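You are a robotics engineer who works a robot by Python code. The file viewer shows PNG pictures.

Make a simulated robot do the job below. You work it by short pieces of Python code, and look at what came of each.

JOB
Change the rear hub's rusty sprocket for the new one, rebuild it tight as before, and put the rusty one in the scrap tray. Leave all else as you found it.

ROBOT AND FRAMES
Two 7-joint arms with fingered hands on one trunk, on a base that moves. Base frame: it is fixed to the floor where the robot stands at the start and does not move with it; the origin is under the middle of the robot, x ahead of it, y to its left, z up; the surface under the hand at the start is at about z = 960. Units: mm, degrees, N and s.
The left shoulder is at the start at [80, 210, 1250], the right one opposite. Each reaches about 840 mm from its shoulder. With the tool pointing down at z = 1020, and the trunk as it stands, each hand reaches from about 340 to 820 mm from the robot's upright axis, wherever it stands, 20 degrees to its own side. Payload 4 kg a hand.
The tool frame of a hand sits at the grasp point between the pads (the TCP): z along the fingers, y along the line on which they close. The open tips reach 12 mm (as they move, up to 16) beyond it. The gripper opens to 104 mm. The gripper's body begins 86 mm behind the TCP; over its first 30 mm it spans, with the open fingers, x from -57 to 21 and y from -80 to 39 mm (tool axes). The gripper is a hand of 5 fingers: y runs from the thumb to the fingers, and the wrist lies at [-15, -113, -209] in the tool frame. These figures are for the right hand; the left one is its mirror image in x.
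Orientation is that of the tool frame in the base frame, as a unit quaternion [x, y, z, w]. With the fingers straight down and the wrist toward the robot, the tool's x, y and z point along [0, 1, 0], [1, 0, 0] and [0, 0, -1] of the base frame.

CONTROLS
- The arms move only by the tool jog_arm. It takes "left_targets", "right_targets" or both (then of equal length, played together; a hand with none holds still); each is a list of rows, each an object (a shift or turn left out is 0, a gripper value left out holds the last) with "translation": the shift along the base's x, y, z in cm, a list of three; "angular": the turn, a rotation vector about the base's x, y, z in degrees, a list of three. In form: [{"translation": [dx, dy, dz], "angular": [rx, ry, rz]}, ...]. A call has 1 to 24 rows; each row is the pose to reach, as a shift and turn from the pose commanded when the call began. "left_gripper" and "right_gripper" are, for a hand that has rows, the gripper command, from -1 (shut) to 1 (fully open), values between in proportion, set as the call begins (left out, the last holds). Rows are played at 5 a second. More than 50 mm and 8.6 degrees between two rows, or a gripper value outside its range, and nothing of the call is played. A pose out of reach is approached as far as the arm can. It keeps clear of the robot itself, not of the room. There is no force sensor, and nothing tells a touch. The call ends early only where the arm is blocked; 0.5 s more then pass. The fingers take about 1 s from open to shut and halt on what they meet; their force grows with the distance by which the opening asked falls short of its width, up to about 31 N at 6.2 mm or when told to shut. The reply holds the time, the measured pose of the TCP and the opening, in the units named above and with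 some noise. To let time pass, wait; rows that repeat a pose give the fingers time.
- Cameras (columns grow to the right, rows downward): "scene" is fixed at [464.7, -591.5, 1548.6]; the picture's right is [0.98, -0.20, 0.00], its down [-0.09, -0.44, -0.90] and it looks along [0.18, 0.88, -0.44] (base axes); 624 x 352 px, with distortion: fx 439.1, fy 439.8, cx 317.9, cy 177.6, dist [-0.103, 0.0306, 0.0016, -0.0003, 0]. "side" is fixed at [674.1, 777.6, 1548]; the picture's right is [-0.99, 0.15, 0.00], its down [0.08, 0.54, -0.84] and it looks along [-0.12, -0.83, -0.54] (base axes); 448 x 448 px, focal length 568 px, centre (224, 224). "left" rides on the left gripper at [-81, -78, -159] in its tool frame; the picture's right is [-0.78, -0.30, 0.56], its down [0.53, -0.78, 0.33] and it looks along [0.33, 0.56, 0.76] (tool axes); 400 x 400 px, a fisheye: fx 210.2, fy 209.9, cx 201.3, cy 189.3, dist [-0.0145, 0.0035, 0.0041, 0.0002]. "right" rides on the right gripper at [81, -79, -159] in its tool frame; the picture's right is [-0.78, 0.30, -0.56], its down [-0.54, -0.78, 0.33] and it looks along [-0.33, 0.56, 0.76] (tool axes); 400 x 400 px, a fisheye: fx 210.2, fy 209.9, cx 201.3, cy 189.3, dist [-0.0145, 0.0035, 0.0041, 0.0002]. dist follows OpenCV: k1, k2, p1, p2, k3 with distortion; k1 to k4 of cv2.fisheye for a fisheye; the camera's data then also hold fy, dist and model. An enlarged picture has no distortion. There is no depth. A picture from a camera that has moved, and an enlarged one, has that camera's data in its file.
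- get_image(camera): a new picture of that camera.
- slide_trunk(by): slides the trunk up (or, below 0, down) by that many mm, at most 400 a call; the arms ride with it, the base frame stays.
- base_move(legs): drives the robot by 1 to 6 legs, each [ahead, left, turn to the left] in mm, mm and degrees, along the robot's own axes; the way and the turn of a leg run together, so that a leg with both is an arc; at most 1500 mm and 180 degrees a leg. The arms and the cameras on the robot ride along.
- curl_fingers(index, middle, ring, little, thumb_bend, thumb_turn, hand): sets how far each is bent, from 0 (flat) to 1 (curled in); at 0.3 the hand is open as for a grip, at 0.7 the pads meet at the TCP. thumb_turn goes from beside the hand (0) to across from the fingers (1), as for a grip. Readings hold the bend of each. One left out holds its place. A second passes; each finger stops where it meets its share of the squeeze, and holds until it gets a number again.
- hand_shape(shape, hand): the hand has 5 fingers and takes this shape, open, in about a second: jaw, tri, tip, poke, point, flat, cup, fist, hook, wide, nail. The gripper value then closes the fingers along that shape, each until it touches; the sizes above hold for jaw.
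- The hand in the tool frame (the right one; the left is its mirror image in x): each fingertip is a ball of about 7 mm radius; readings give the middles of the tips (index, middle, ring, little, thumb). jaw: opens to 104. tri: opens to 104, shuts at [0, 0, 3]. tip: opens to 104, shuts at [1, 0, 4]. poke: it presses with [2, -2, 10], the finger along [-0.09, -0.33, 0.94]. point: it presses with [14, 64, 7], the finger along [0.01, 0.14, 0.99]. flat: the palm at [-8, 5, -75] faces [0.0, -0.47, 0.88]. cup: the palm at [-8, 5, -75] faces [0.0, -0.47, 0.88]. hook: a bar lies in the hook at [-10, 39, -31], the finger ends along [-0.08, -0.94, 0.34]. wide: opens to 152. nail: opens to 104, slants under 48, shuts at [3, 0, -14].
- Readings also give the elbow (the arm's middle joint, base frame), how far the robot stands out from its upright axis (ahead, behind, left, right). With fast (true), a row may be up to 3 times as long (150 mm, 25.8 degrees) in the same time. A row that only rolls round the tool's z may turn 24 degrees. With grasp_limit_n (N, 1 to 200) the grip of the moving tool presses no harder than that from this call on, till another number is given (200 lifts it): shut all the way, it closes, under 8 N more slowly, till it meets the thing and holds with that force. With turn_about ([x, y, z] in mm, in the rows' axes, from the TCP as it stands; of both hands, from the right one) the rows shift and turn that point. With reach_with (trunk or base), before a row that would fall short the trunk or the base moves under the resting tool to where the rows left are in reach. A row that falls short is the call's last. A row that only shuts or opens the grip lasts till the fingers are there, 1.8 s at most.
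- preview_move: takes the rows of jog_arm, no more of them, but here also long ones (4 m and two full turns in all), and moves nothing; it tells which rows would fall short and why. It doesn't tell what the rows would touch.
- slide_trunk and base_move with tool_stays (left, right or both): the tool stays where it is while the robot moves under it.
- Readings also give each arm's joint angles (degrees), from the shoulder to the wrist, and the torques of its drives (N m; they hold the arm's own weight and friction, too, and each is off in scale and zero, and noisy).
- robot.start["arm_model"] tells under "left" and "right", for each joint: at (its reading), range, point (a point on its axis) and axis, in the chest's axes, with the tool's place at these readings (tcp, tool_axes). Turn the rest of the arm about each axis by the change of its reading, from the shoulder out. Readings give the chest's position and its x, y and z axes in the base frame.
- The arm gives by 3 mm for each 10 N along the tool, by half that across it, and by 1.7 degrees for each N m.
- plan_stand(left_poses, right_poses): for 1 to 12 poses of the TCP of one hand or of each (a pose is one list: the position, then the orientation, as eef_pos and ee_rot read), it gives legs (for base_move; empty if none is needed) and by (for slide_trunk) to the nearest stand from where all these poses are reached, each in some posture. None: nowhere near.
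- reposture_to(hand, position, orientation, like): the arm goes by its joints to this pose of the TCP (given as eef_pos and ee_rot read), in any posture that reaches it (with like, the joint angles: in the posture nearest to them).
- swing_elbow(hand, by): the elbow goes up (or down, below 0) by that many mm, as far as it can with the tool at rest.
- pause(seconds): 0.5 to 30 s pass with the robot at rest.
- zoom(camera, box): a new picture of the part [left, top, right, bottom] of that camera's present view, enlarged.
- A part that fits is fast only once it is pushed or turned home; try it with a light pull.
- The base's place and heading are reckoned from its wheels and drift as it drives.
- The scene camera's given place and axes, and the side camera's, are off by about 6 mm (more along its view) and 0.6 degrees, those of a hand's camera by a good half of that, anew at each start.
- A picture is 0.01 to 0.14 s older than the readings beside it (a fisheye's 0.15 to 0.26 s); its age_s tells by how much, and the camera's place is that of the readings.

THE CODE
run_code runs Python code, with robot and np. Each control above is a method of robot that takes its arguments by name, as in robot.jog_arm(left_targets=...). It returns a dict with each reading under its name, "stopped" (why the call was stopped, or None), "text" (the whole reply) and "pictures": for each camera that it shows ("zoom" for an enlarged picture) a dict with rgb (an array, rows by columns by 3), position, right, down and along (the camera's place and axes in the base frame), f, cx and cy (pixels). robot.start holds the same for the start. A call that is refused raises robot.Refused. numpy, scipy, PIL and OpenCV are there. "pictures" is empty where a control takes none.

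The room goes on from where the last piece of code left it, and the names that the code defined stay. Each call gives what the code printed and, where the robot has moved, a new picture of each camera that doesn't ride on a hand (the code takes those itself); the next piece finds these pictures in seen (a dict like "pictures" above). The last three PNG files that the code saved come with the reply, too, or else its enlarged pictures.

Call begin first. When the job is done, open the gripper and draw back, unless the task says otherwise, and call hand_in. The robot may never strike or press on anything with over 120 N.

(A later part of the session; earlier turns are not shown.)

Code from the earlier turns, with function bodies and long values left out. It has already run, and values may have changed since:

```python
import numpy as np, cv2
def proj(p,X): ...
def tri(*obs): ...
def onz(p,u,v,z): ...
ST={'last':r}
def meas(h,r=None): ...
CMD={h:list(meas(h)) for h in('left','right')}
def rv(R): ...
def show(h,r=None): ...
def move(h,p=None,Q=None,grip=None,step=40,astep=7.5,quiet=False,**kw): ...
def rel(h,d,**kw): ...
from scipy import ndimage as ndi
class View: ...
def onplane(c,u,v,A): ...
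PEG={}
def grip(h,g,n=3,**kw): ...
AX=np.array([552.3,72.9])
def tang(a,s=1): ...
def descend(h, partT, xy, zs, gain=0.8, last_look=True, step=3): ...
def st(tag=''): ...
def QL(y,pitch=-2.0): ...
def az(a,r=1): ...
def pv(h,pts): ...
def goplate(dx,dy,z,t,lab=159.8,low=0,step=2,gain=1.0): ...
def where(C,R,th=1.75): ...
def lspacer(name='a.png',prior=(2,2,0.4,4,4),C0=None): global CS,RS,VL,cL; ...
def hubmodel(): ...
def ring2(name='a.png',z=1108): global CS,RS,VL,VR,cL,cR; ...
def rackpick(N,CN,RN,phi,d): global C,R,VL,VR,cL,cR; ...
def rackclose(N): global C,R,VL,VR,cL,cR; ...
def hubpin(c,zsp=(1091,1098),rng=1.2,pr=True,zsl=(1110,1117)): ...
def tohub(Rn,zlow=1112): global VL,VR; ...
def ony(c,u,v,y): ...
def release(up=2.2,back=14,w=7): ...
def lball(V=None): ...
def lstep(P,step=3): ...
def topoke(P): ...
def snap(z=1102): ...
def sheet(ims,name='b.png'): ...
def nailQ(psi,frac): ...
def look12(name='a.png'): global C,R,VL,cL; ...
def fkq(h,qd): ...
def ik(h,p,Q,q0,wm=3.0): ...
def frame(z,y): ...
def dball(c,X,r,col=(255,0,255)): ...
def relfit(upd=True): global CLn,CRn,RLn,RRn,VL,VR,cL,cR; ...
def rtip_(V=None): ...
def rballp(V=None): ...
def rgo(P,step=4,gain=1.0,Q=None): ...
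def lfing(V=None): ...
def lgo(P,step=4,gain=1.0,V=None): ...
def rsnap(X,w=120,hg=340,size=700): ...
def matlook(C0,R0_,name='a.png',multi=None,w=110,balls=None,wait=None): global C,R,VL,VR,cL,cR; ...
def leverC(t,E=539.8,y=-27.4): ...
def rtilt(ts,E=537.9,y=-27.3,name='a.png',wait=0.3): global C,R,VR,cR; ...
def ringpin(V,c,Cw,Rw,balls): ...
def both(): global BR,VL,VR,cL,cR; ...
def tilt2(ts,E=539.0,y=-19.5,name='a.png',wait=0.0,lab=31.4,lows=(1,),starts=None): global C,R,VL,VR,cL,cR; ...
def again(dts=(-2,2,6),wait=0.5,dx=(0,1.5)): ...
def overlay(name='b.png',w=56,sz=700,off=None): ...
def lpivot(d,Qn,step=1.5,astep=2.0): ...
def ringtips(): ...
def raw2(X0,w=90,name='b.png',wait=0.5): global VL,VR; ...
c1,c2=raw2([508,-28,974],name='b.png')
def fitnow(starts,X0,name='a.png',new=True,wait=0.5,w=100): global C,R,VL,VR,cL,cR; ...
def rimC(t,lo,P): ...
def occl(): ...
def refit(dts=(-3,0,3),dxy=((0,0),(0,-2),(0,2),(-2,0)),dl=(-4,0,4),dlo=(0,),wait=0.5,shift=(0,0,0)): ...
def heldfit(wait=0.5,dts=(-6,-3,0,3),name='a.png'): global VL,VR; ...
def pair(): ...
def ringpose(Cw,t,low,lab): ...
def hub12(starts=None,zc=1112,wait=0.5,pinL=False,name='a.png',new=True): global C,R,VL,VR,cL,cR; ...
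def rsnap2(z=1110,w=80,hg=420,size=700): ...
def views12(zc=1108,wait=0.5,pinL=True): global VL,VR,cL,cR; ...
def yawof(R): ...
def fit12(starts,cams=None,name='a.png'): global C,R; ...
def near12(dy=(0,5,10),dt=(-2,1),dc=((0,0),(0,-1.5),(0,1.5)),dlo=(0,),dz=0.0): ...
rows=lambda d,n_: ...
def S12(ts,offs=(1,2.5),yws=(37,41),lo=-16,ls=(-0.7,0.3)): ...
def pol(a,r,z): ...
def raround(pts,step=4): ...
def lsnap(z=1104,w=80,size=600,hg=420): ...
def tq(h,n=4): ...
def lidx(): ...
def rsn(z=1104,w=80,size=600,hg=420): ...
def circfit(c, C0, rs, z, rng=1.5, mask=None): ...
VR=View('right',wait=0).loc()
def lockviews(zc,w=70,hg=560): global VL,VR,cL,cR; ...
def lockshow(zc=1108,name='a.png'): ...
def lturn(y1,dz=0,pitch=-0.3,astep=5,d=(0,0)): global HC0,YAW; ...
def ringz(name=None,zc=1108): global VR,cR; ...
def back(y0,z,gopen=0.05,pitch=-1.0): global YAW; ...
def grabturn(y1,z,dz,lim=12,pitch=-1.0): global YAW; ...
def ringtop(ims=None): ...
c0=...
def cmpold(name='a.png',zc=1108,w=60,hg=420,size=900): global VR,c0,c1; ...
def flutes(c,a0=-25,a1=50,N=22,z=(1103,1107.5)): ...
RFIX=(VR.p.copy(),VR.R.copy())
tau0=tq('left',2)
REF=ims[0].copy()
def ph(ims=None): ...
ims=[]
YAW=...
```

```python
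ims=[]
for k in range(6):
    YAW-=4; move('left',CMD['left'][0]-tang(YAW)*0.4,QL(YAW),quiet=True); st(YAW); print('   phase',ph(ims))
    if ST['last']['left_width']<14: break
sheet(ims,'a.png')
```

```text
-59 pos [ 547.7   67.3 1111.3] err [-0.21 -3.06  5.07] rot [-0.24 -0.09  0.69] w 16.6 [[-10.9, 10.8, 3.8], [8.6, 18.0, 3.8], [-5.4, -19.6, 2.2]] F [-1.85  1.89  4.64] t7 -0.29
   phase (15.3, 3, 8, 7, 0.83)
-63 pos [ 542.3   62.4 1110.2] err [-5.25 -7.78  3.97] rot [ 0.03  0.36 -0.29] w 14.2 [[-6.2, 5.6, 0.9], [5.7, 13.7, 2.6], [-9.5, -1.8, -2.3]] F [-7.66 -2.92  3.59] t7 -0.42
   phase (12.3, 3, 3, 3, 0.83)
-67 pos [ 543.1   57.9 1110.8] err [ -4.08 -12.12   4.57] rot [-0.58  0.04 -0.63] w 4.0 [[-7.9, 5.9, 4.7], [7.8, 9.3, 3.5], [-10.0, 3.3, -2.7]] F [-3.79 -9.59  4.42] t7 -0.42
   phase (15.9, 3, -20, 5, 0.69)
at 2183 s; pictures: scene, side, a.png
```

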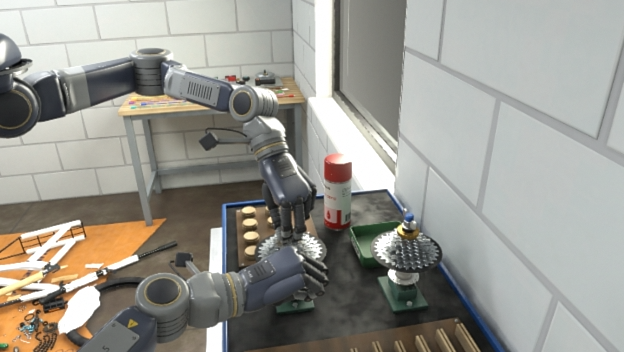

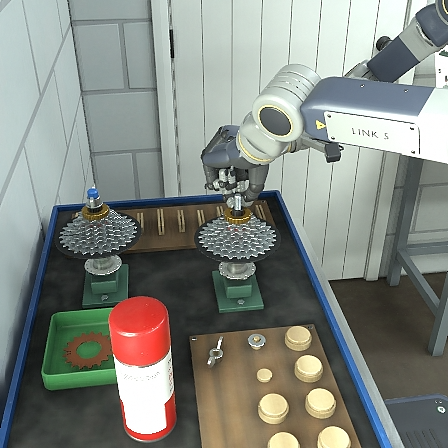

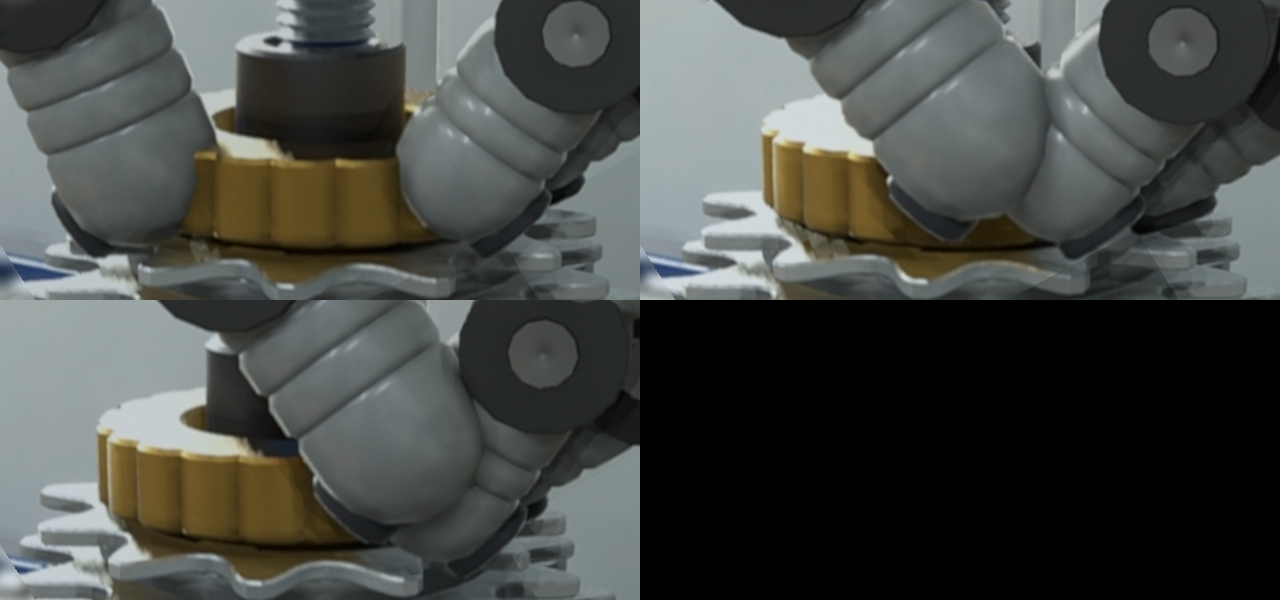

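```python
def reopen(y):
    global YAW
    grip('left',0.15,5); rel('left',[0,0,8],step=2,quiet=True); YAW=y; move('left',[551.2,74.7,1115],QL(YAW),quiet=True)
reopen(-15)
def hardgrip(zt=1111.0,dn=(2,2)):
    global tau0
    V=descend('left',np.zeros(3),AX,[zt],step=2)
    tau0=tq('left',2); print(ph(ims))
    grip('left',-1,6,grasp_limit_n=10); st('closed')
    rel('left',[0,0,-dn[0]],step=1,quiet=True)
    grip('left',-1,5,grasp_limit_n=200)
    rel('left',[0,0,-dn[1]],step=1,quiet=True); st('down'); print(ph())
def hardturn(n,lead=0.0,stp=4,wmin=16):
    global YAW
    for k in range(n):
        YAW-=stp; move('left',CMD['left'][0]-tang(YAW)*lead,QL(YAW),quiet=True); r=ST['last']; p,Rm=meas('left'); e=p-CMD['left'][0]
        print(YAW,'err',e.round(1),'rz %.2f'%rv(Rm@CMD['left'][1].T)[2],'w',r['left_width'],[r['left_fingertips'][i] for i in(0,1,4)],'t7 %.2f'%(r['left_joint torques'][6]-tau0[6]),'ph',ph(ims))
        if r['left_width']<wmin or np.hypot(*e[:2])>6: break
ims=[]; hardgrip(); hardturn(9,lead=0.0); sheet(ims,'a.png')
```

```text
at [ 551.5    73.47 1115.36] n 5 e [ 0.8  -0.57 -4.36]
 end [ 552.33   72.74 1111.32] off [ 0.03 -0.16] cmd-true [-0.49  1.5  -0.68]
(15.6, 3, 7, -2, 0.94)
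closed pos [ 551.7   72.7 1112.3] err [-0.14 -1.55  1.66] rot [-0.06  0.05 -0.12] w 32.1 [[-9.7, 21.3, 4.2], [8.7, 21.7, 3.9], [0.2, -25.9, 3.3]] F [ 3.03 -0.37  0.67] t7 0.0
down pos [ 552.5   72.  1111.2] err [ 0.66 -2.25  4.56] rot [-0.15 -0.02 -0.12] w 27.4 [[-9.7, 21.3, 4.2], [10.4, 21.5, 3.2], [1.4, -24.7, 2.4]] F [-1.1   1.6   9.42] t7 0.06
(17.5, 3, 3, 0, 0.9)
-19 err [ 1.8 -1.5  4.8] rz 0.35 w 27.3 [[-9.7, 21.3, 4.2], [10.4, 21.5, 3.2], [-1.3, -25.0, 2.7]] t7 -0.12 ph (17.8, 3, 3, -2, 0.89)
-23 err [ 2.2 -1.   4.8] rz 0.41 w 27.3 [[-8.0, 21.4, 3.9], [10.2, 19.7, 2.5], [-3.0, -23.9, 3.1]] t7 -0.15 ph (0.1, 3, 0, 2, 0.89)
-27 err [ 2.3 -1.   4.9] rz 0.85 w 27.4 [[-7.4, 20.4, 4.6], [11.2, 19.7, 3.2], [-3.4, -25.1, 3.5]] t7 -0.27 ph (0.9, 3, -3, 1, 0.89)
-31 err [ 1.7 -1.3  5.6] rz 1.00 w 27.3 [[-7.4, 20.4, 4.6], [11.1, 18.8, 2.3], [-6.2, -25.5, 2.7]] t7 -0.48 ph (0.5, 3, 1, -3, 0.88)
-35 err [ 3.7 -0.1  4.4] rz 1.61 w 26.8 [[-7.4, 20.4, 4.6], [9.2, 19.0, 3.2], [-4.1, -25.0, 3.8]] t7 -0.59 ph (17.3, 3, 0, 1, 0.88)
-39 err [ 3.3 -0.1  4.3] rz 1.61 w 27.3 [[-7.3, 21.8, 3.7], [11.1, 19.1, 3.1], [-4.1, -25.0, 3.8]] t7 -0.77 ph (17.9, 3, -1, 6, 0.84)
-43 err [10.5 -5.4  3.4] rz 0.54 w 15.7 [[-8.1, 13.4, 3.2], [6.5, 12.3, 0.4], [8.6, 5.5, -8.4]] t7 0.09 ph (16.5, 3, -19, -11, 0.72)
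at 2200 s; pictures: scene, side, a.png
```

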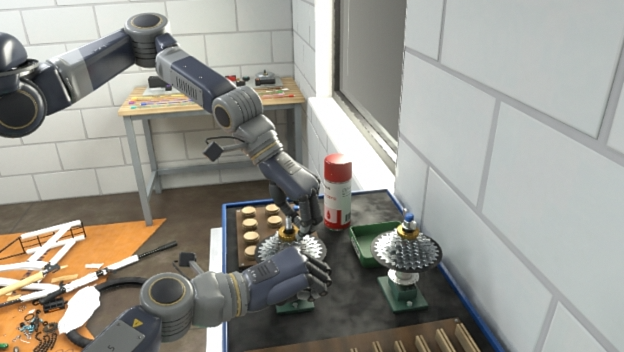

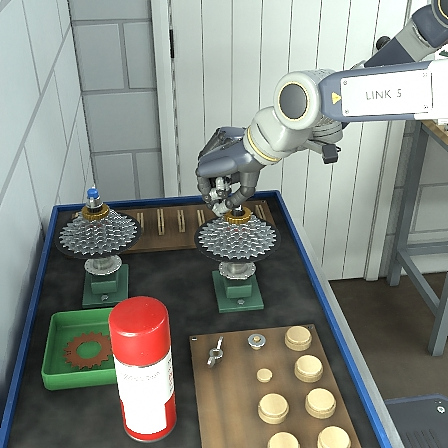

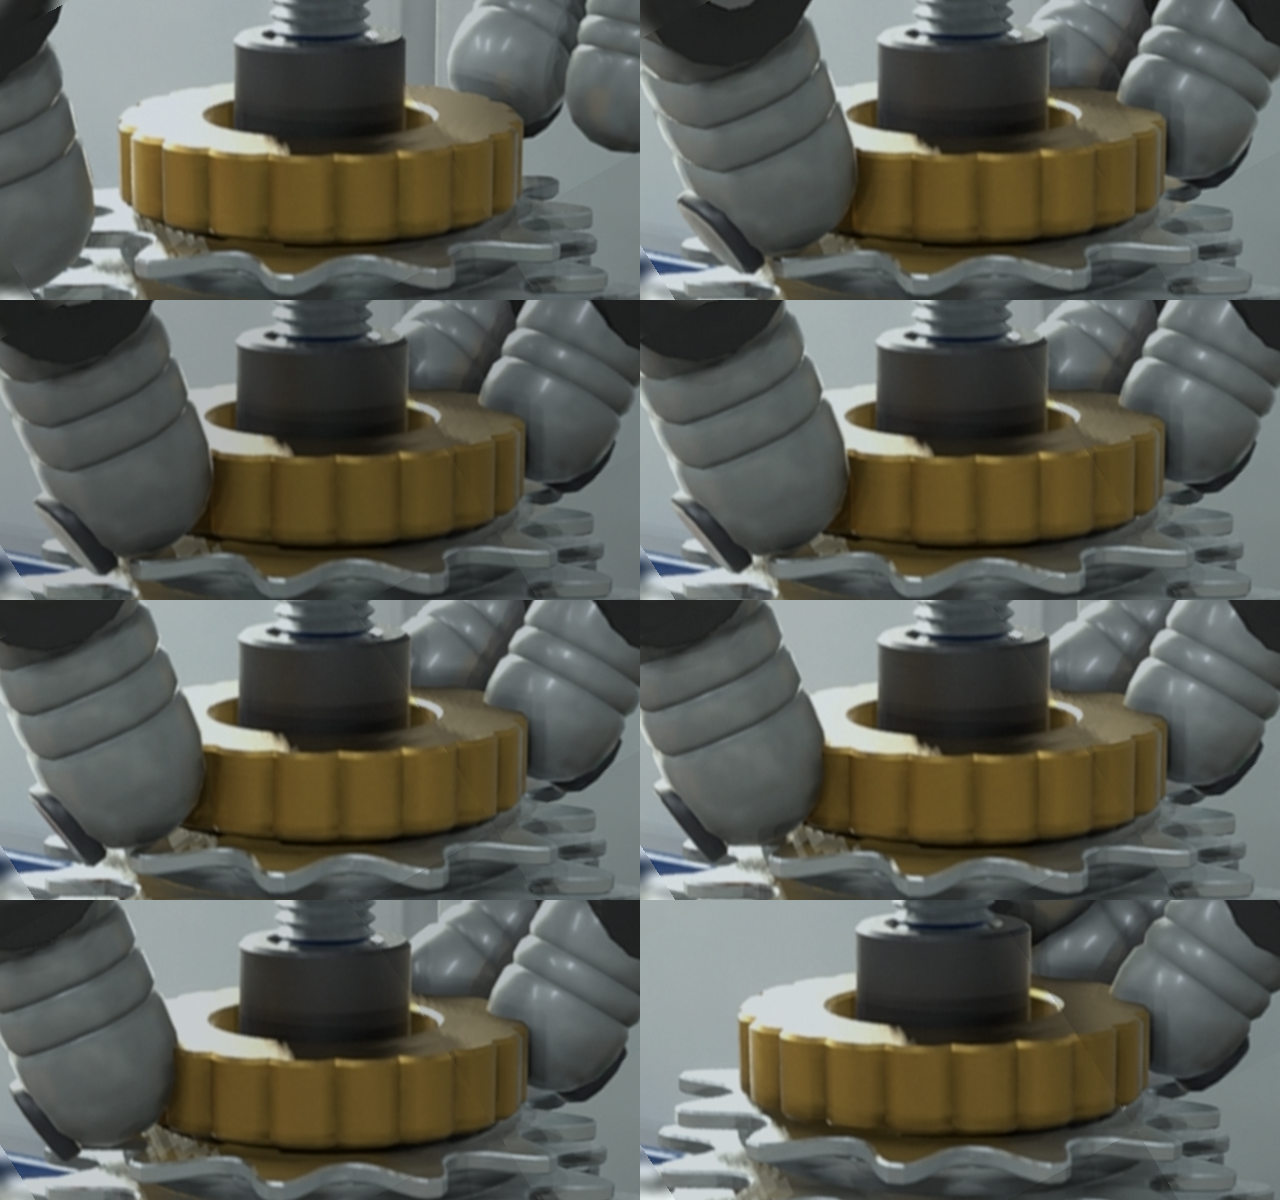

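```python
reopen(-15)
def ph(ims=None):
    VRr=View('right',wait=0); VRr.p,VRr.R=RFIX[0].copy(),RFIX[1].copy(); c=VRr.up([*AX,1106],64,640,hgt=300)
    f=lambda im: ndi.gaussian_gradient_magnitude(np.log(im.astype(np.float32).mean(2)+15),1.5)
    t=f(REF)[30:75,225:408]; m=cv2.matchTemplate(f(c['rgb'])[12:93,195:438],t,cv2.TM_CCOEFF_NORMED); j,i=np.unravel_index(m.argmax(),m.shape)
    dx,dy=i-30,j-18; c['cx']+=dx; c['cy']+=dy
    L,p=flutes(c,-22,32,N=20)
    if ims is not None: ims.append(c['rgb'])
    return round(float(p%18),1),len(L),int(dx),int(dy),round(float(m.max()),2)
ims=[]; hardgrip(dn=(2,2.5)); ims=[]; hardturn(3,lead=0.15,stp=5); hardturn(5,lead=0.7,stp=3); sheet(ims,'a.png')
```

```text
at [ 552.5    72.83 1115.57] n 5 e [-0.2   0.07 -4.57]
 end [ 552.12   72.98 1111.79] off [-0.18  0.08] cmd-true [-1.08  1.78 -1.36]
(13.1, 3, 12, 1, 0.83)
closed pos [ 552.3   72.7 1112. ] err [ 1.26 -2.05  1.57] rot [-0.17 -0.19 -0.21] w 32.0 [[-9.6, 20.7, 3.6], [9.3, 22.5, 4.3], [0.1, -24.7, 2.9]] F [ 2.05 -0.36  2.27] t7 -0.03
down pos [ 553.3   71.5 1112.1] err [ 2.26 -3.25  6.17] rot [-0.3  -0.   -0.28] w 25.0 [[-9.2, 19.6, 4.1], [9.4, 21.8, 3.4], [0.3, -23.6, 2.5]] F [ 1.27 -0.37 10.88] t7 -0.08
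(13.8, 3, 12, 2, 0.79)
-20 err [ 1.4 -0.8  5.1] rz 0.21 w 25.2 [[-9.3, 21.2, 4.4], [9.4, 21.8, 3.4], [-1.2, -24.5, 3.1]] t7 -0.23 ph (13.8, 3, 11, 2, 0.79)
-25 err [ 2.  -0.5  5.3] rz 0.76 w 24.6 [[-7.8, 20.6, 4.4], [9.7, 20.1, 4.3], [-3.4, -24.0, 3.0]] t7 -0.29 ph (13.7, 3, 15, 2, 0.8)
-30 err [2.6 0.2 6.1] rz 0.92 w 24.1 [[-6.7, 20.5, 4.4], [8.9, 18.6, 4.3], [-5.7, -24.0, 3.4]] t7 -0.54 ph (13.7, 3, 16, 1, 0.78)
-33 err [2.6 0.2 6. ] rz 1.66 w 24.4 [[-6.7, 20.5, 4.4], [9.6, 18.9, 3.6], [-4.9, -24.0, 3.5]] t7 -0.58 ph (13.6, 3, 15, 2, 0.78)
-36 err [4.5 2.2 5.8] rz 1.79 w 24.2 [[-6.6, 21.3, 3.8], [9.6, 18.9, 3.6], [1.3, -23.9, 3.1]] t7 0.01 ph (11.8, 3, -19, -10, 0.67)
SHORT/BLOCKED left [ 563.4   73.1 1112.9] [ 549.62   72.65 1105.93] t_joint torques: [-0.6, 6.96, 4.85, 4.55, -1.04, 0.29, 0.08]
right_elbow: [192.5, -383.5, 1124.1]
left joints allow a turn about the tool's z of: [0.0, 0.0]
trunk travel left (down, up): [-719.0, 121.0]
robot x, y, heading: [1.0, 0.3, 0.0]
stands out: [616.0, 270.0, 471.0, 456.0]
chest position: [7.4, 0.4, 1344.3]
chest axes: [[1.0, 0.0001, -0.0066], [-0.0001, 1.0, -0.0001], [0.0066, 0.0001, 1.0]]
Traceback (most recent call last):
  File "code422", line 10, in <module>
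    ims=[]; hardgrip(dn=(2,2.5)); ims=[]; hardturn(3,lead=0.15,stp=5); hardturn(5,lead=0.7,stp=3); sheet(ims,'a.png')
                                                                       ~~~~~~~~^^^^^^^^^^^^^^^^^^
  File "code421", line 16, in hardturn
    YAW-=stp; move('left',CMD['left'][0]-tang(YAW)*lead,QL(YAW),quiet=True); r=ST['last']; p,Rm=meas('left'); e=p-CMD['left'][0]
              ~~~~^^^^^^^^^^^^^^^^^^^^^^^^^^^^^^^^^^^^^^^^^^^^^^^^^^^^^^^^^
  File "code7", line 36, in move
    return play(h,interp(p0,Q0,p0 if p is None else p,Q0 if Q is None else Q,step,astep),grip,quiet,**kw)
  File "code165", line 7, in play
    print('SHORT/BLOCKED',h,p,CMD[h][0],ST['last']['text'][-400:]); sync(h); raise RuntimeError('move fell short')
                                                                             ^^^^^^^^^^^^^^^^^^^^^^^^^^^^^^^^^^^^^
RuntimeError: move fell short
at 2217 s; pictures: scene, side, 17849_zoom.png, 17850_zoom.png, 17851_zoom.png
```

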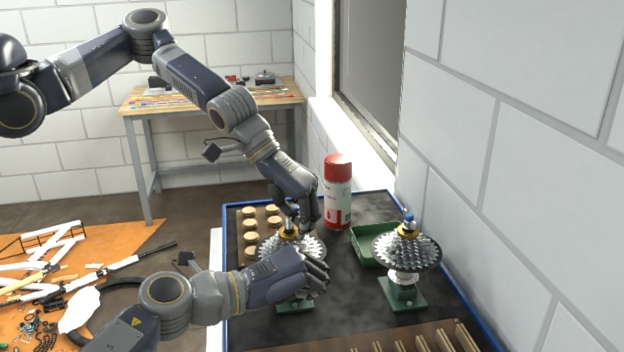

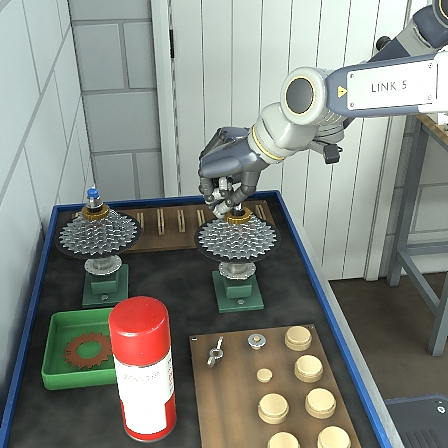

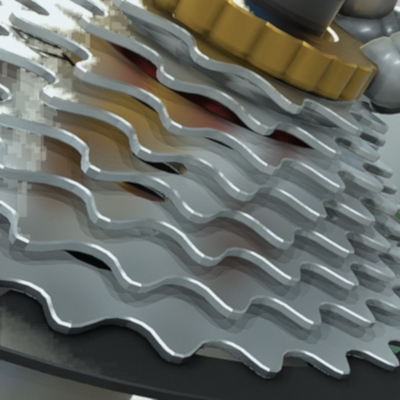

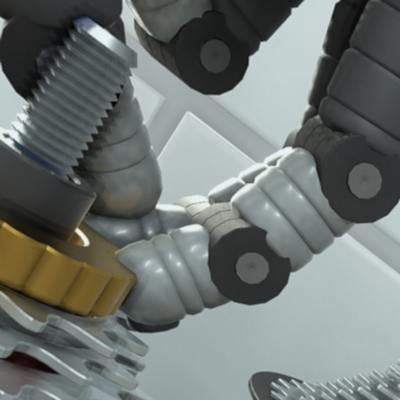

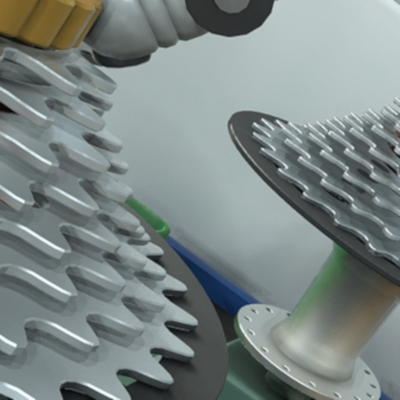

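```python
print(ST['last']['stopped'],ST['last']['left_fingertips'])
sheet(ims,'b.png')
move('left',[556,74,1112],step=3,quiet=True) 
reopen(-15); rel('left',[0,0,10],quiet=True); st(); cmpold(zc=1104,w=70,hg=520); sheet(ims,'c.png'); print(flutes(c0,-40,40,N=20),flutes(c1,-22,40,N=20))
```

```text
None [[-9.5, 14.1, 5.4], [7.0, 11.7, 4.0], [25.5, -3.4, -64.7], [37.1, -6.0, -70.7], [7.3, 8.5, -6.3]]
SHORT/BLOCKED left [ 544.2   70.5 1105. ] [ 556.   74. 1112.] 3]
right_joint torques: [-0.13, 7.1, 4.19, 5.72, -1.07, 0.2, -0.02]
right_elbow: [195.6, -381.0, 1125.6]
left joints allow a turn about the tool's z of: [0.0, 0.0]
trunk travel left (down, up): [-719.0, 121.0]
robot x, y, heading: [1.0, 0.3, 0.0]
stands out: [608.0, 270.0, 472.0, 456.0]
chest position: [4.9, 1.4, 1344.4]
chest axes: [[1.0, 0.0, -0.0031], [0.0, 1.0, -0.0001], [0.0031, 0.0001, 1.0]]
Traceback (most recent call last):
  File "code423", line 4, in <module>
    reopen(-15); rel('left',[0,0,10],quiet=True); st(); cmpold(zc=1104,w=70,hg=520); sheet(ims,'c.png'); print(flutes(c0,-40,40,N=20),flutes(c1,-22,40,N=20))
    ~~~~~~^^^^^
  File "code421", line 3, in reopen
    grip('left',0.15,5); rel('left',[0,0,8],step=2,quiet=True); YAW=y; move('left',[551.2,74.7,1115],QL(YAW),quiet=True)
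    ~~~~^^^^^^^^^^^^^^^
  File "code25", line 7, in grip
    play(h,[tuple(CMD[h])]*n,grip=g,quiet=True,**kw); r=ST['last']; return r[h+'_width'],np.array(r[h+'_fingertips'])
    ~~~~^^^^^^^^^^^^^^^^^^^^^^^^^^^^^^^^^^^^^^^^^^^^
  File "code165", line 7, in play
    print('SHORT/BLOCKED',h,p,CMD[h][0],ST['last']['text'][-400:]); sync(h); raise RuntimeError('move fell short')
                                                                             ^^^^^^^^^^^^^^^^^^^^^^^^^^^^^^^^^^^^^
RuntimeError: move fell short
at 2220 s; pictures: scene, side, b.png
```

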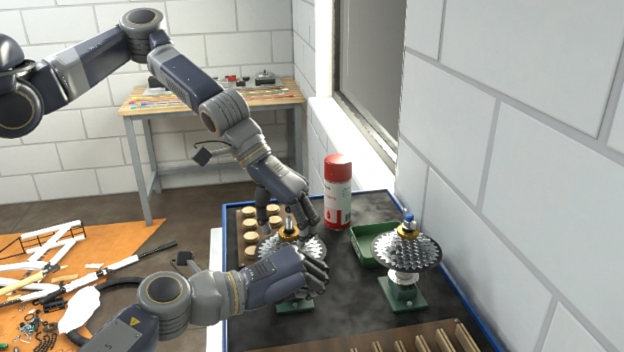

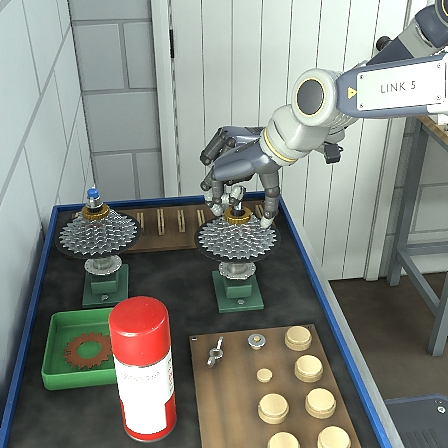

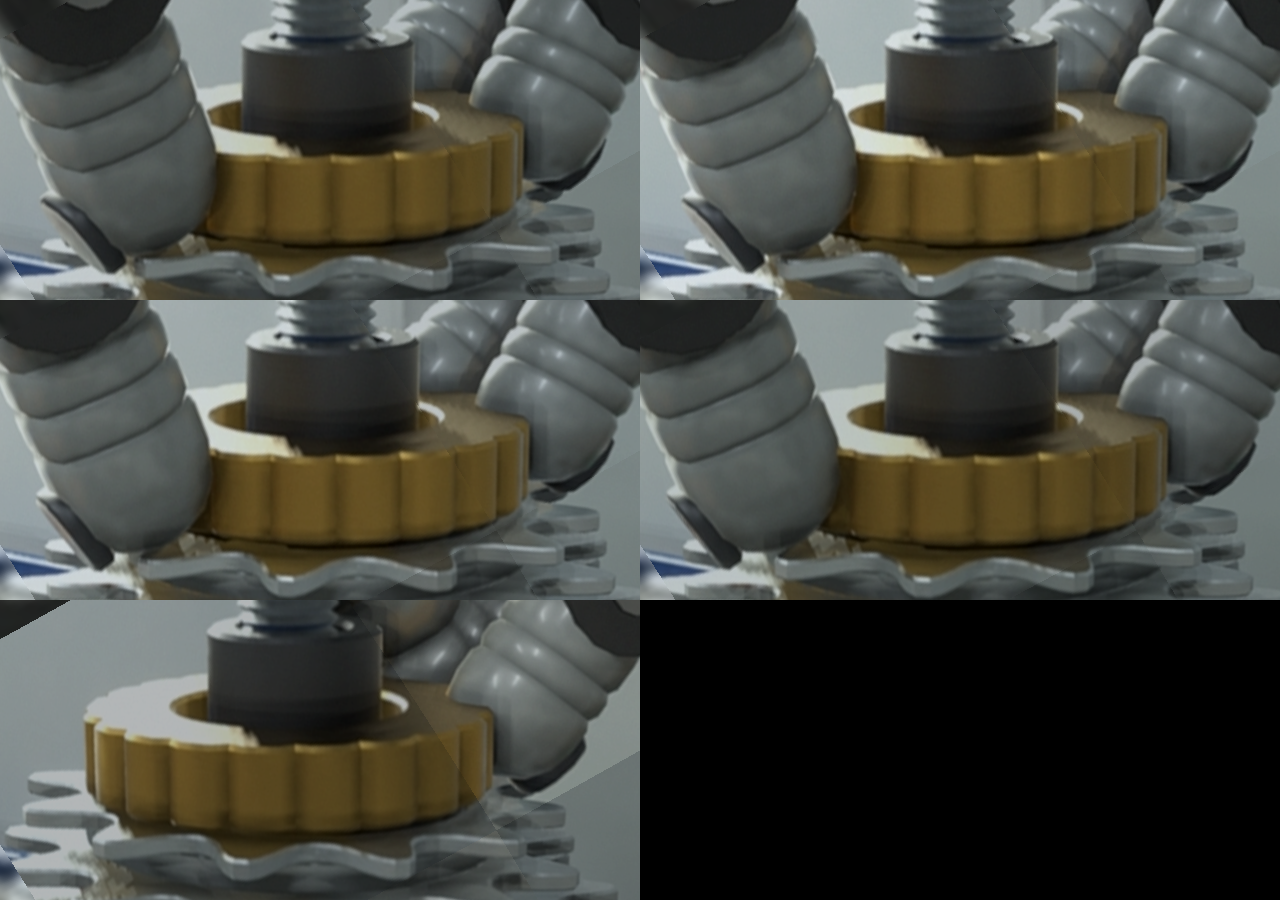

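```python
print(YAW,ST['last']['stopped'])
CMD['left']=[np.array([549.62,72.65,1105.93])+np.array([556,74,1112])-np.array([563.4,73.1,1112.9]),QL(YAW)]
rel('left',[5,0,4],step=2,quiet=True); rel('left',[4,1,14],step=3,quiet=True); YAW=-30; move('left',None,QL(YAW),quiet=True); show('left')
V=View('left',usecmd=False).loc()
cmpold(zc=1104,w=70,hg=520); print(flutes(c0,-40,40,N=20),flutes(c1,-22,40,N=20))
```

```text
-39 None
left t 2223.1 pos [ 551.5   71.2 1125. ] err [ 0.28 -3.35  1.97] roterr [-0.13  0.02 -0.  ] w 59.7 J [34.9, 105.1, -107.3, 94.7, 78.6, -38.5, 40.9] stop None
left loc ['r1', 'r2', 'r3', 'r4', 'p2'] shift [ 0.7   0.94 -0.41 -0.   -0.01  0.09] res 1.5426909032141716 tcp [ 552.43   72.79 1123.98]
(array([-181.04, -163.54, -145.29, -128.54]), np.float64(-1.6009688998722424)) (array([-163.12, -145.37, -128.37, -110.37]), np.float64(-1.8112264560619167))
at 2224 s; pictures: scene, side, a.png, b.png
```

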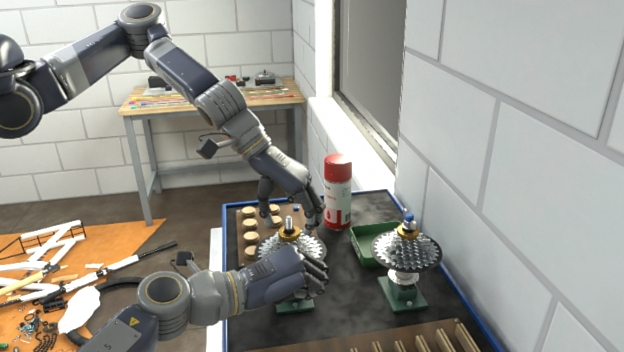

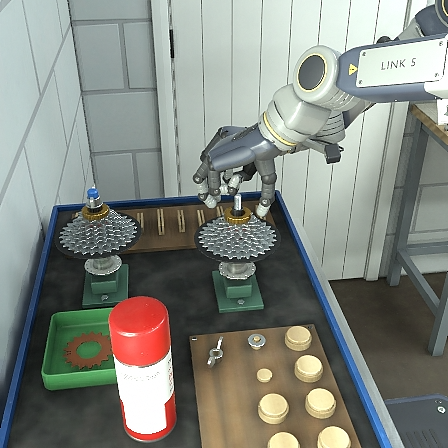

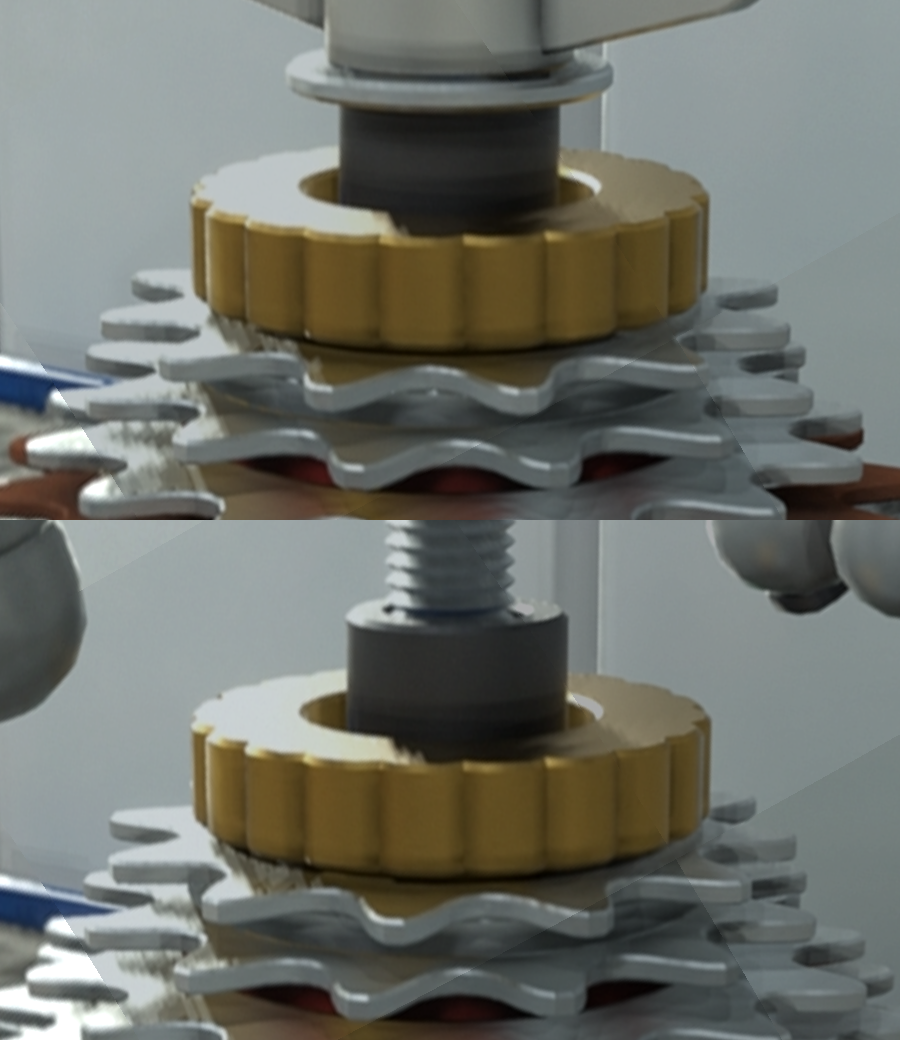

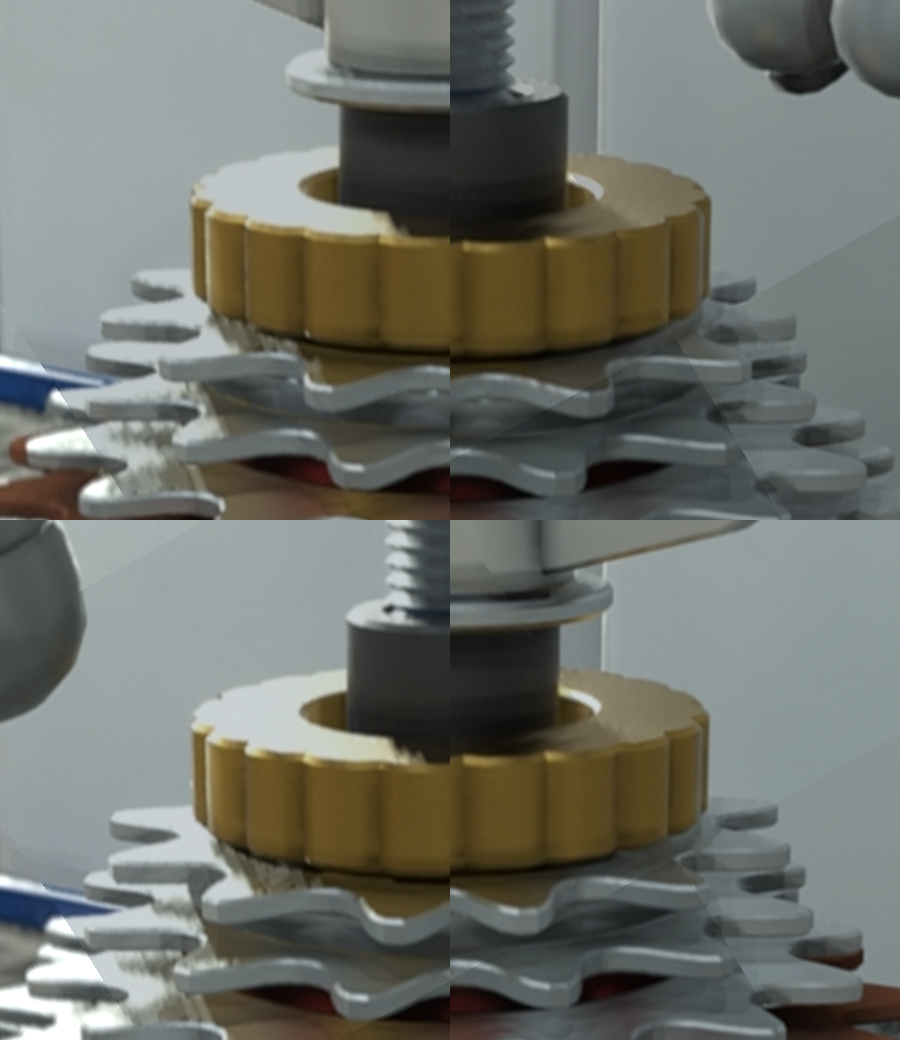

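```python
grip('left',-0.15,3,grasp_limit_n=10) if False else None
rel('left',[0,0,30],step=6,quiet=True); move('left',[552,76,1190],QL(-20,-1),step=20,quiet=True)
grip('left',-0.2,3,grasp_limit_n=10)
r=robot.swing_elbow(hand='left',by=-100); ST['last']=r
move('left',[548,215,1190],step=30,quiet=True); move('left',[547.5,209,1060],QL(-50,-1),step=25,quiet=True); move('left',[547.5,208,1015],step=15,quiet=True); show('left')
V1=View('left').loc(); c1=V1.up([*PEG['wash'][:2],980],45,600)
print(pv('left',[([547.5,208,1015],QL(20,-1))]))
move('left',None,QL(0,-1),quiet=True); V2=View('left').loc(); c2=V2.up([*PEG['wash'][:2],980],45,600)
sheet([c1['rgb'],c2['rgb']],'a.png')
```

```text
left t 2234.4 pos [ 548.1  206.  1018.1] err [ 0.6 -2.   3.1] roterr [-0.23  0.04  0.35] w 42.4 J [55.8, 64.0, -84.5, 81.4, 82.1, -57.2, -30.9] stop None
left loc ['r1', 'p2'] shift [ 0.54 -0.01  0.41 -0.04  0.    0.08] res 0.33245909716892935 tcp [ 548.55  204.95 1016.56]
every row is in reach
left loc ['p1', 'p2', 'p3'] shift [ 0.63  0.16  1.08  0.02 -0.    0.08] res 0.5354075008284105 tcp [ 547.94  206.65 1016.33]
at 2238 s; pictures: scene, side, a.png
```

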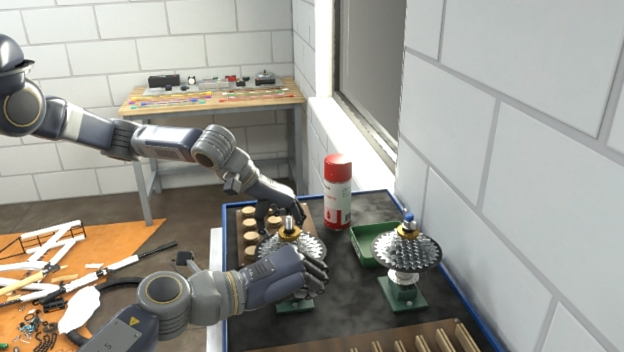

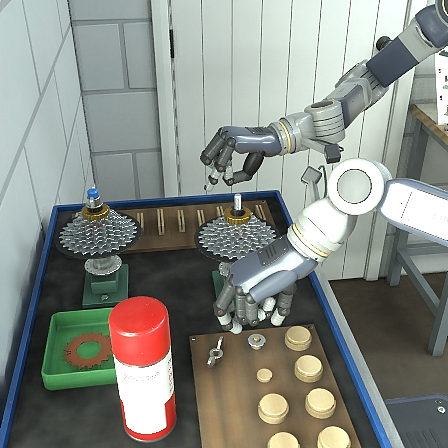

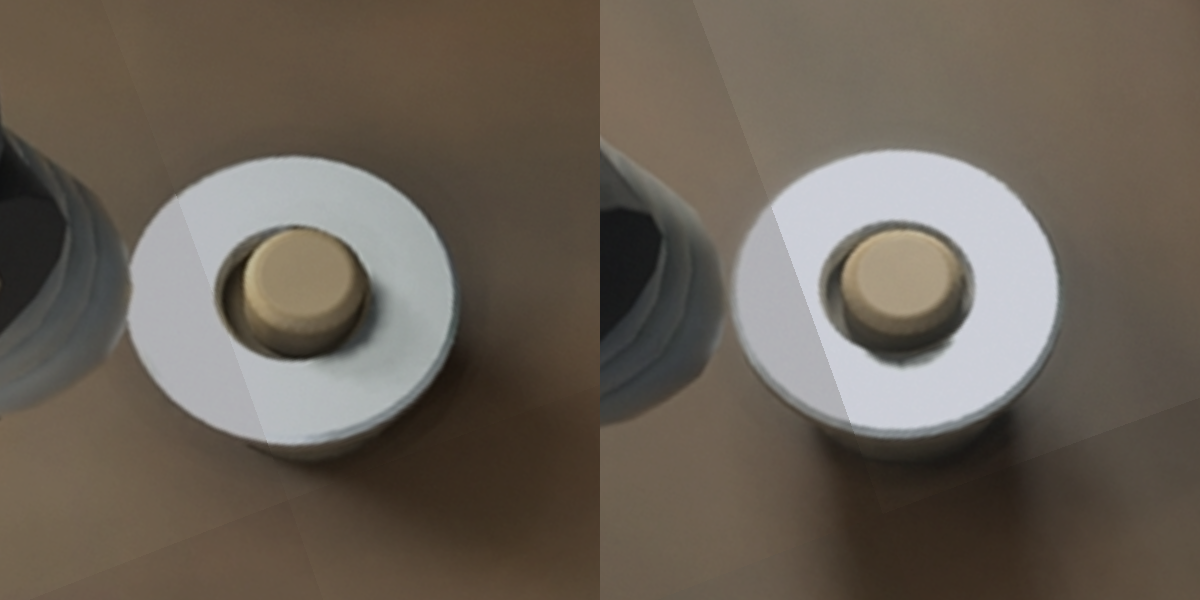

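```python
Xw,e=tri((c1,293,293),(c2,297.5,287.5)); Xp,e2=tri((c1,304,272),(c2,302,271)); print(Xw,e,Xp,e2)
for z in (979.5,980,980.5,981,981.5):
    a,s1=circfit(c1,Xw,[5.75,12.0],z,rng=0.9); b,s2=circfit(c2,Xw,[5.75,12.0],z,rng=0.9); print(z,a,b,np.linalg.norm(a-b).round(2),round(s1),round(s2))
print(ST['last']['left_fingertips'])
```

```text
[546.46 207.05 980.84] [0.06 0.06] [546.12 206.28 984.49] [0.1 0.1]
979.5 [547.36 207.05] [547.14 207.73] 0.71 571 639
980 [547.06 207.05] [546.9  207.57] 0.54 590 660
980.5 [546.76 207.13] [546.76 207.35] 0.22 605 681
981 [546.46 207.13] [546.54 207.13] 0.08 620 696
981.5 [546.16 207.21] [546.32 206.97] 0.29 629 706
[[-9.1, 27.1, 4.1], [9.7, 27.7, 3.8], [25.1, -6.6, -55.7], [35.2, -8.1, -61.7], [0.3, -29.0, 2.3]]
at 2238 s; pictures: none, as the robot has not moved
```

```python
WXY=np.array([546.9,207.3]); move('left',None,QL(-20,-1),quiet=True)
pt=np.array([-0.2,-0.6,0])
V=descend('left',pt,WXY,[994,983.0],step=3)
e=np.array([*WXY,983.0])-(V.p+V.R@pt); print(e)
if np.abs(e).max()>0.6:
    rel('left',e*0.6,quiet=True); V=View('left').loc(); print(np.array([*WXY,983.0])-(V.p+V.R@pt))
tau0=np.array(ST['last']['left_joint torques'])
grip('left',-1,7,grasp_limit_n=10); st('closed')
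V=View('left').loc(); c=V.up([*WXY,980],55,600); ims=[c['rgb']]
rel('left',[0,0,3],step=1,quiet=True); V=View('left').loc(); c=V.up([*WXY,980],55,600); ims.append(c['rgb']); st('up'); sheet(ims,'a.png')
```

```text
at [ 548.09  206.97 1015.17] n 2 e [ -1.19   0.33 -21.17]
 at [547.05 207.8  994.95] n 2 e [ -0.15  -0.5  -11.95]
 end [545.92 206.67 983.51] off [-0.98 -0.63] cmd-true [-0.12  1.21 -1.65]
[ 0.98  0.63 -0.51]
left loc ['p2', 'p3'] shift [ 1.57 -0.43  0.12  0.   -0.   -0.04] res 0.12882637529118243 tcp [547.22 206.3  983.28]
[ 0.31  0.99 -0.26]
closed pos [548.  205.6 981.4] err [ 0.98 -2.64 -0.17] rot [-0.11 -0.22 -0.04] w 17.3 [[-8.8, 14.1, 4.1], [9.7, 14.4, 3.0], [0.2, -18.6, 3.4]] F [ 3.48  0.93 -6.02] t7 0.07
left loc ['p2', 'p3'] shift [ 0.47  0.44  0.07 -0.01  0.    0.04] res 0.18369573927014207 tcp [547.62 207.6  981.85]
left loc ['p2', 'p3'] shift [ 0.45  0.27 -0.34 -0.03 -0.01  0.03] res 0.16790591539048905 tcp [547.4  207.18 984.81]
up pos [547.8 206.6 985.3] err [ 0.78 -1.64  0.73] rot [-0.11 -0.22 -0.04] w 17.3 [[-8.8, 14.1, 4.1], [8.7, 14.7, 3.5], [0.2, -18.6, 3.4]] F [ 2.75  1.41 -5.12] t7 0.07
at 2249 s; pictures: scene, side, a.png
```

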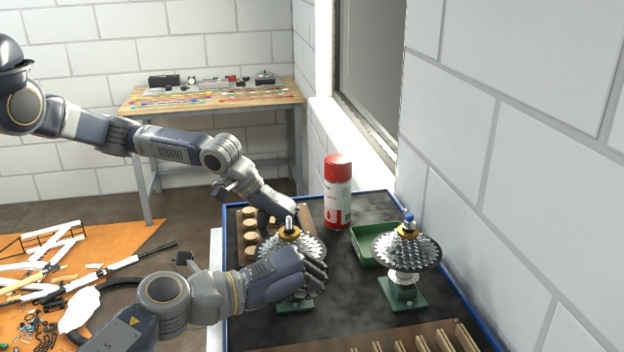

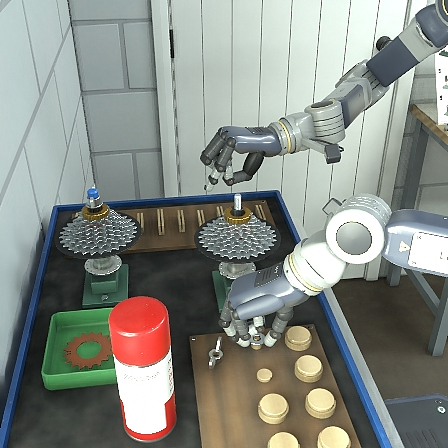

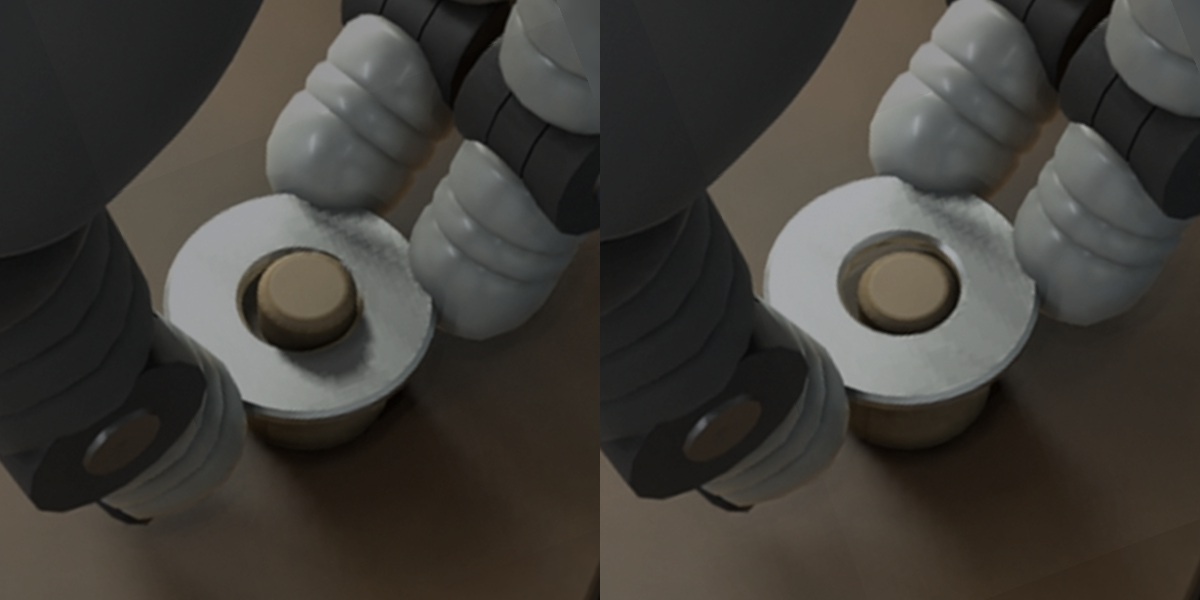

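```python
rel('left',[0,0,7],step=1.4,quiet=True); rel('left',[0,0,30],step=5,quiet=True); st('up')
V=View('left').loc(); ca=V.up(V.p+[0,0,-3],45,500)
move('left',[CMD['left'][0][0],CMD['left'][0][1],1190],step=20,quiet=True)
move('left',[551.5,74.7,1190],QL(-30,-1),step=20,quiet=True); move('left',[551.5,74.7,1152],step=8,quiet=True); st('hub')
VL=View('left').loc(); VR=View('right',wait=0).loc(); Xc=VL.p+[0,0,-3]
cL=VL.up(Xc,50,700,hgt=500); cR=VR.up([*AX,1145],50,700,hgt=500); sheet([cL['rgb'],cR['rgb']],'a.png')
```

```text
up pos [ 547.4  207.8 1023.6] err [ 0.38 -0.44  2.03] rot [-0.11 -0.22 -0.04] w 17.3 [[-8.8, 14.1, 4.1], [8.7, 14.7, 3.5], [0.2, -18.6, 3.4]] F [ 3.11  1.13 -5.36] t7 0.08
left loc ['p1', 'p2', 'p3'] shift [ 1.32 -1.06  0.02 -0.05 -0.04  0.02] res 0.29663436717225233 tcp [ 548.16  206.81 1022.74]
hub pos [ 552.2   72.  1152.7] err [ 0.7 -2.7  0.7] rot [0.03 0.07 0.26] w 16.3 [[-9.9, 12.8, 2.8], [10.6, 14.3, 3.6], [0.7, -18.4, 3.0]] F [ 0.04  0.6  -2.38] t7 0.08
left loc ['r1', 'r2', 'r3', 'r4', 'p1', 'p2', 'p4'] shift [ 0.84 -0.37  0.14 -0.    0.02  0.01] res 0.8882476869707702 tcp [ 551.98   72.34 1152.98]
right loc [] shift [0. 0. 0. 0. 0. 0.] res None tcp [ 578.3   -59.63 1085.36]
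at 2259 s; pictures: scene, side, a.png
```

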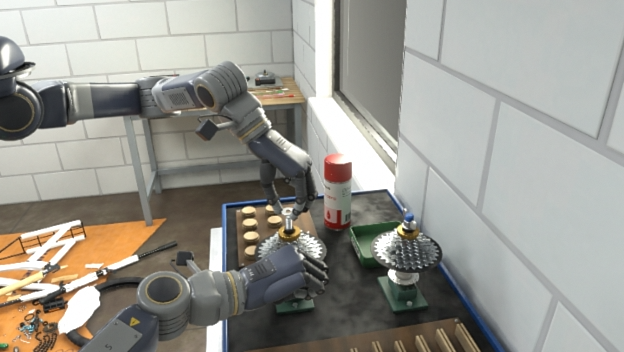

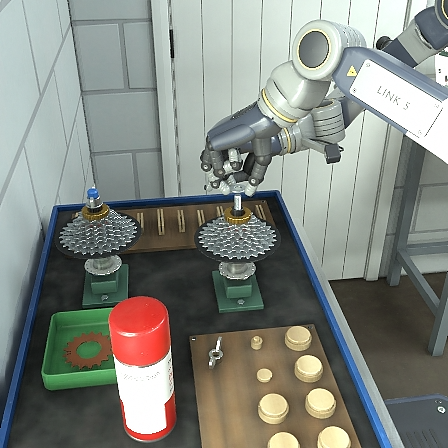

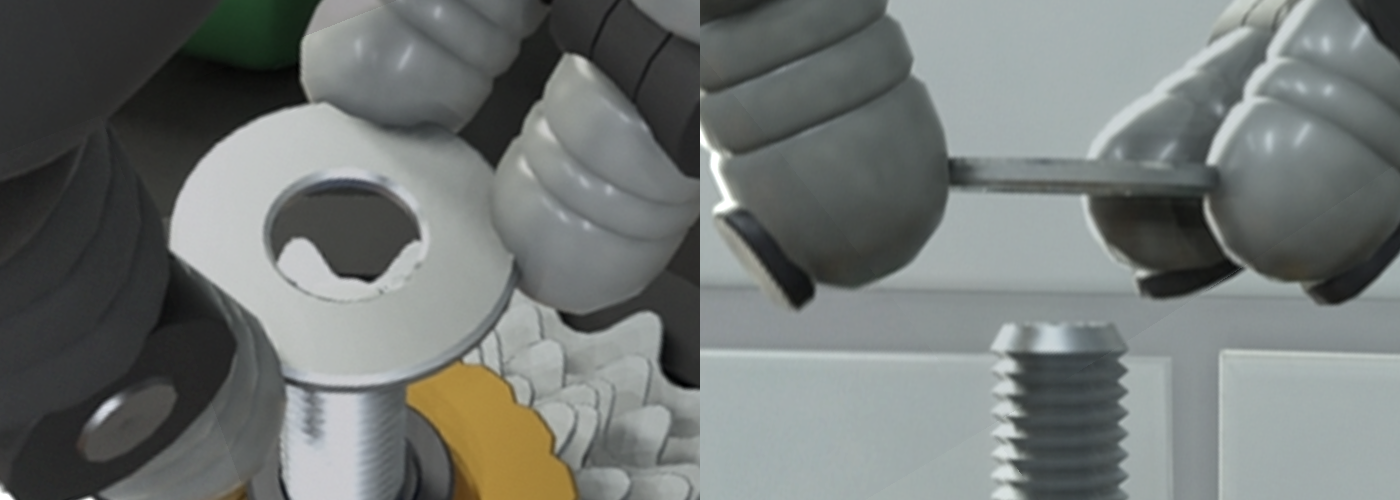

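```python
zt=1140.1+(322-161)/14.0
xy,_=circfit(cL,onz(cL,346,234,zt),[5.75,12.0],zt,rng=0.9); print(xy-AX,(xy-AX)@cR['right'][:2],'axle in R',onplane(cR,360,330,AX))
WT=VL.R.T@(np.array([*xy,zt])-VL.p); print(WT)
def partviews(PT,rs,zc=None,w=50,hg=500,size=700,fit=True,zR=None):
    global VL,VR,cL,cR
    VL=View('left').loc(False); VR=View('right',wait=0).loc(False); X=VL.p+VL.R@PT
    cL=VL.up([*AX,zc or X[2]],w,size,hgt=hg); cR=VR.up([*AX,zR or zc or X[2]],w,size,hgt=hg)
    xy=circfit(cL,X,rs,X[2],rng=0.9)[0] if fit else X[:2]; print(' t',ST['last']['t'],len(VL.obs),'pred',X-[*AX,0],'fit',xy-AX,'w',VL.r['left_width'],'cmd-true',CMD['left'][0]-VL.p)
    return np.array([*xy,X[2]])
X=np.array([*xy,zt]); ims=[]
for z in (1144.0,1143.0):
    rel('left',np.r_[(AX-X[:2])*0.7,z-X[2]],step=2,quiet=True); X=partviews(WT,[5.75,12.0],zc=1141)
sheet([cL['rgb'],cR['rgb']],'a.png')
```

```text
[-0.16  0.07] -0.14441940292602995 axle in R [   0.71 1139.28]
[ 0.63 -0.19  1.37]
 t 2260.6 6 pred [   0.2     0.36 1143.06] fit [-0.34  0.22] w 16.5 cmd-true [-0.72  2.02 -0.04]
 t 2261.3 6 pred [   0.53    0.72 1143.45] fit [0.01 0.56] w 16.5 cmd-true [-0.81  1.5  -0.49]
at 2261 s; pictures: scene, side, a.png
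```

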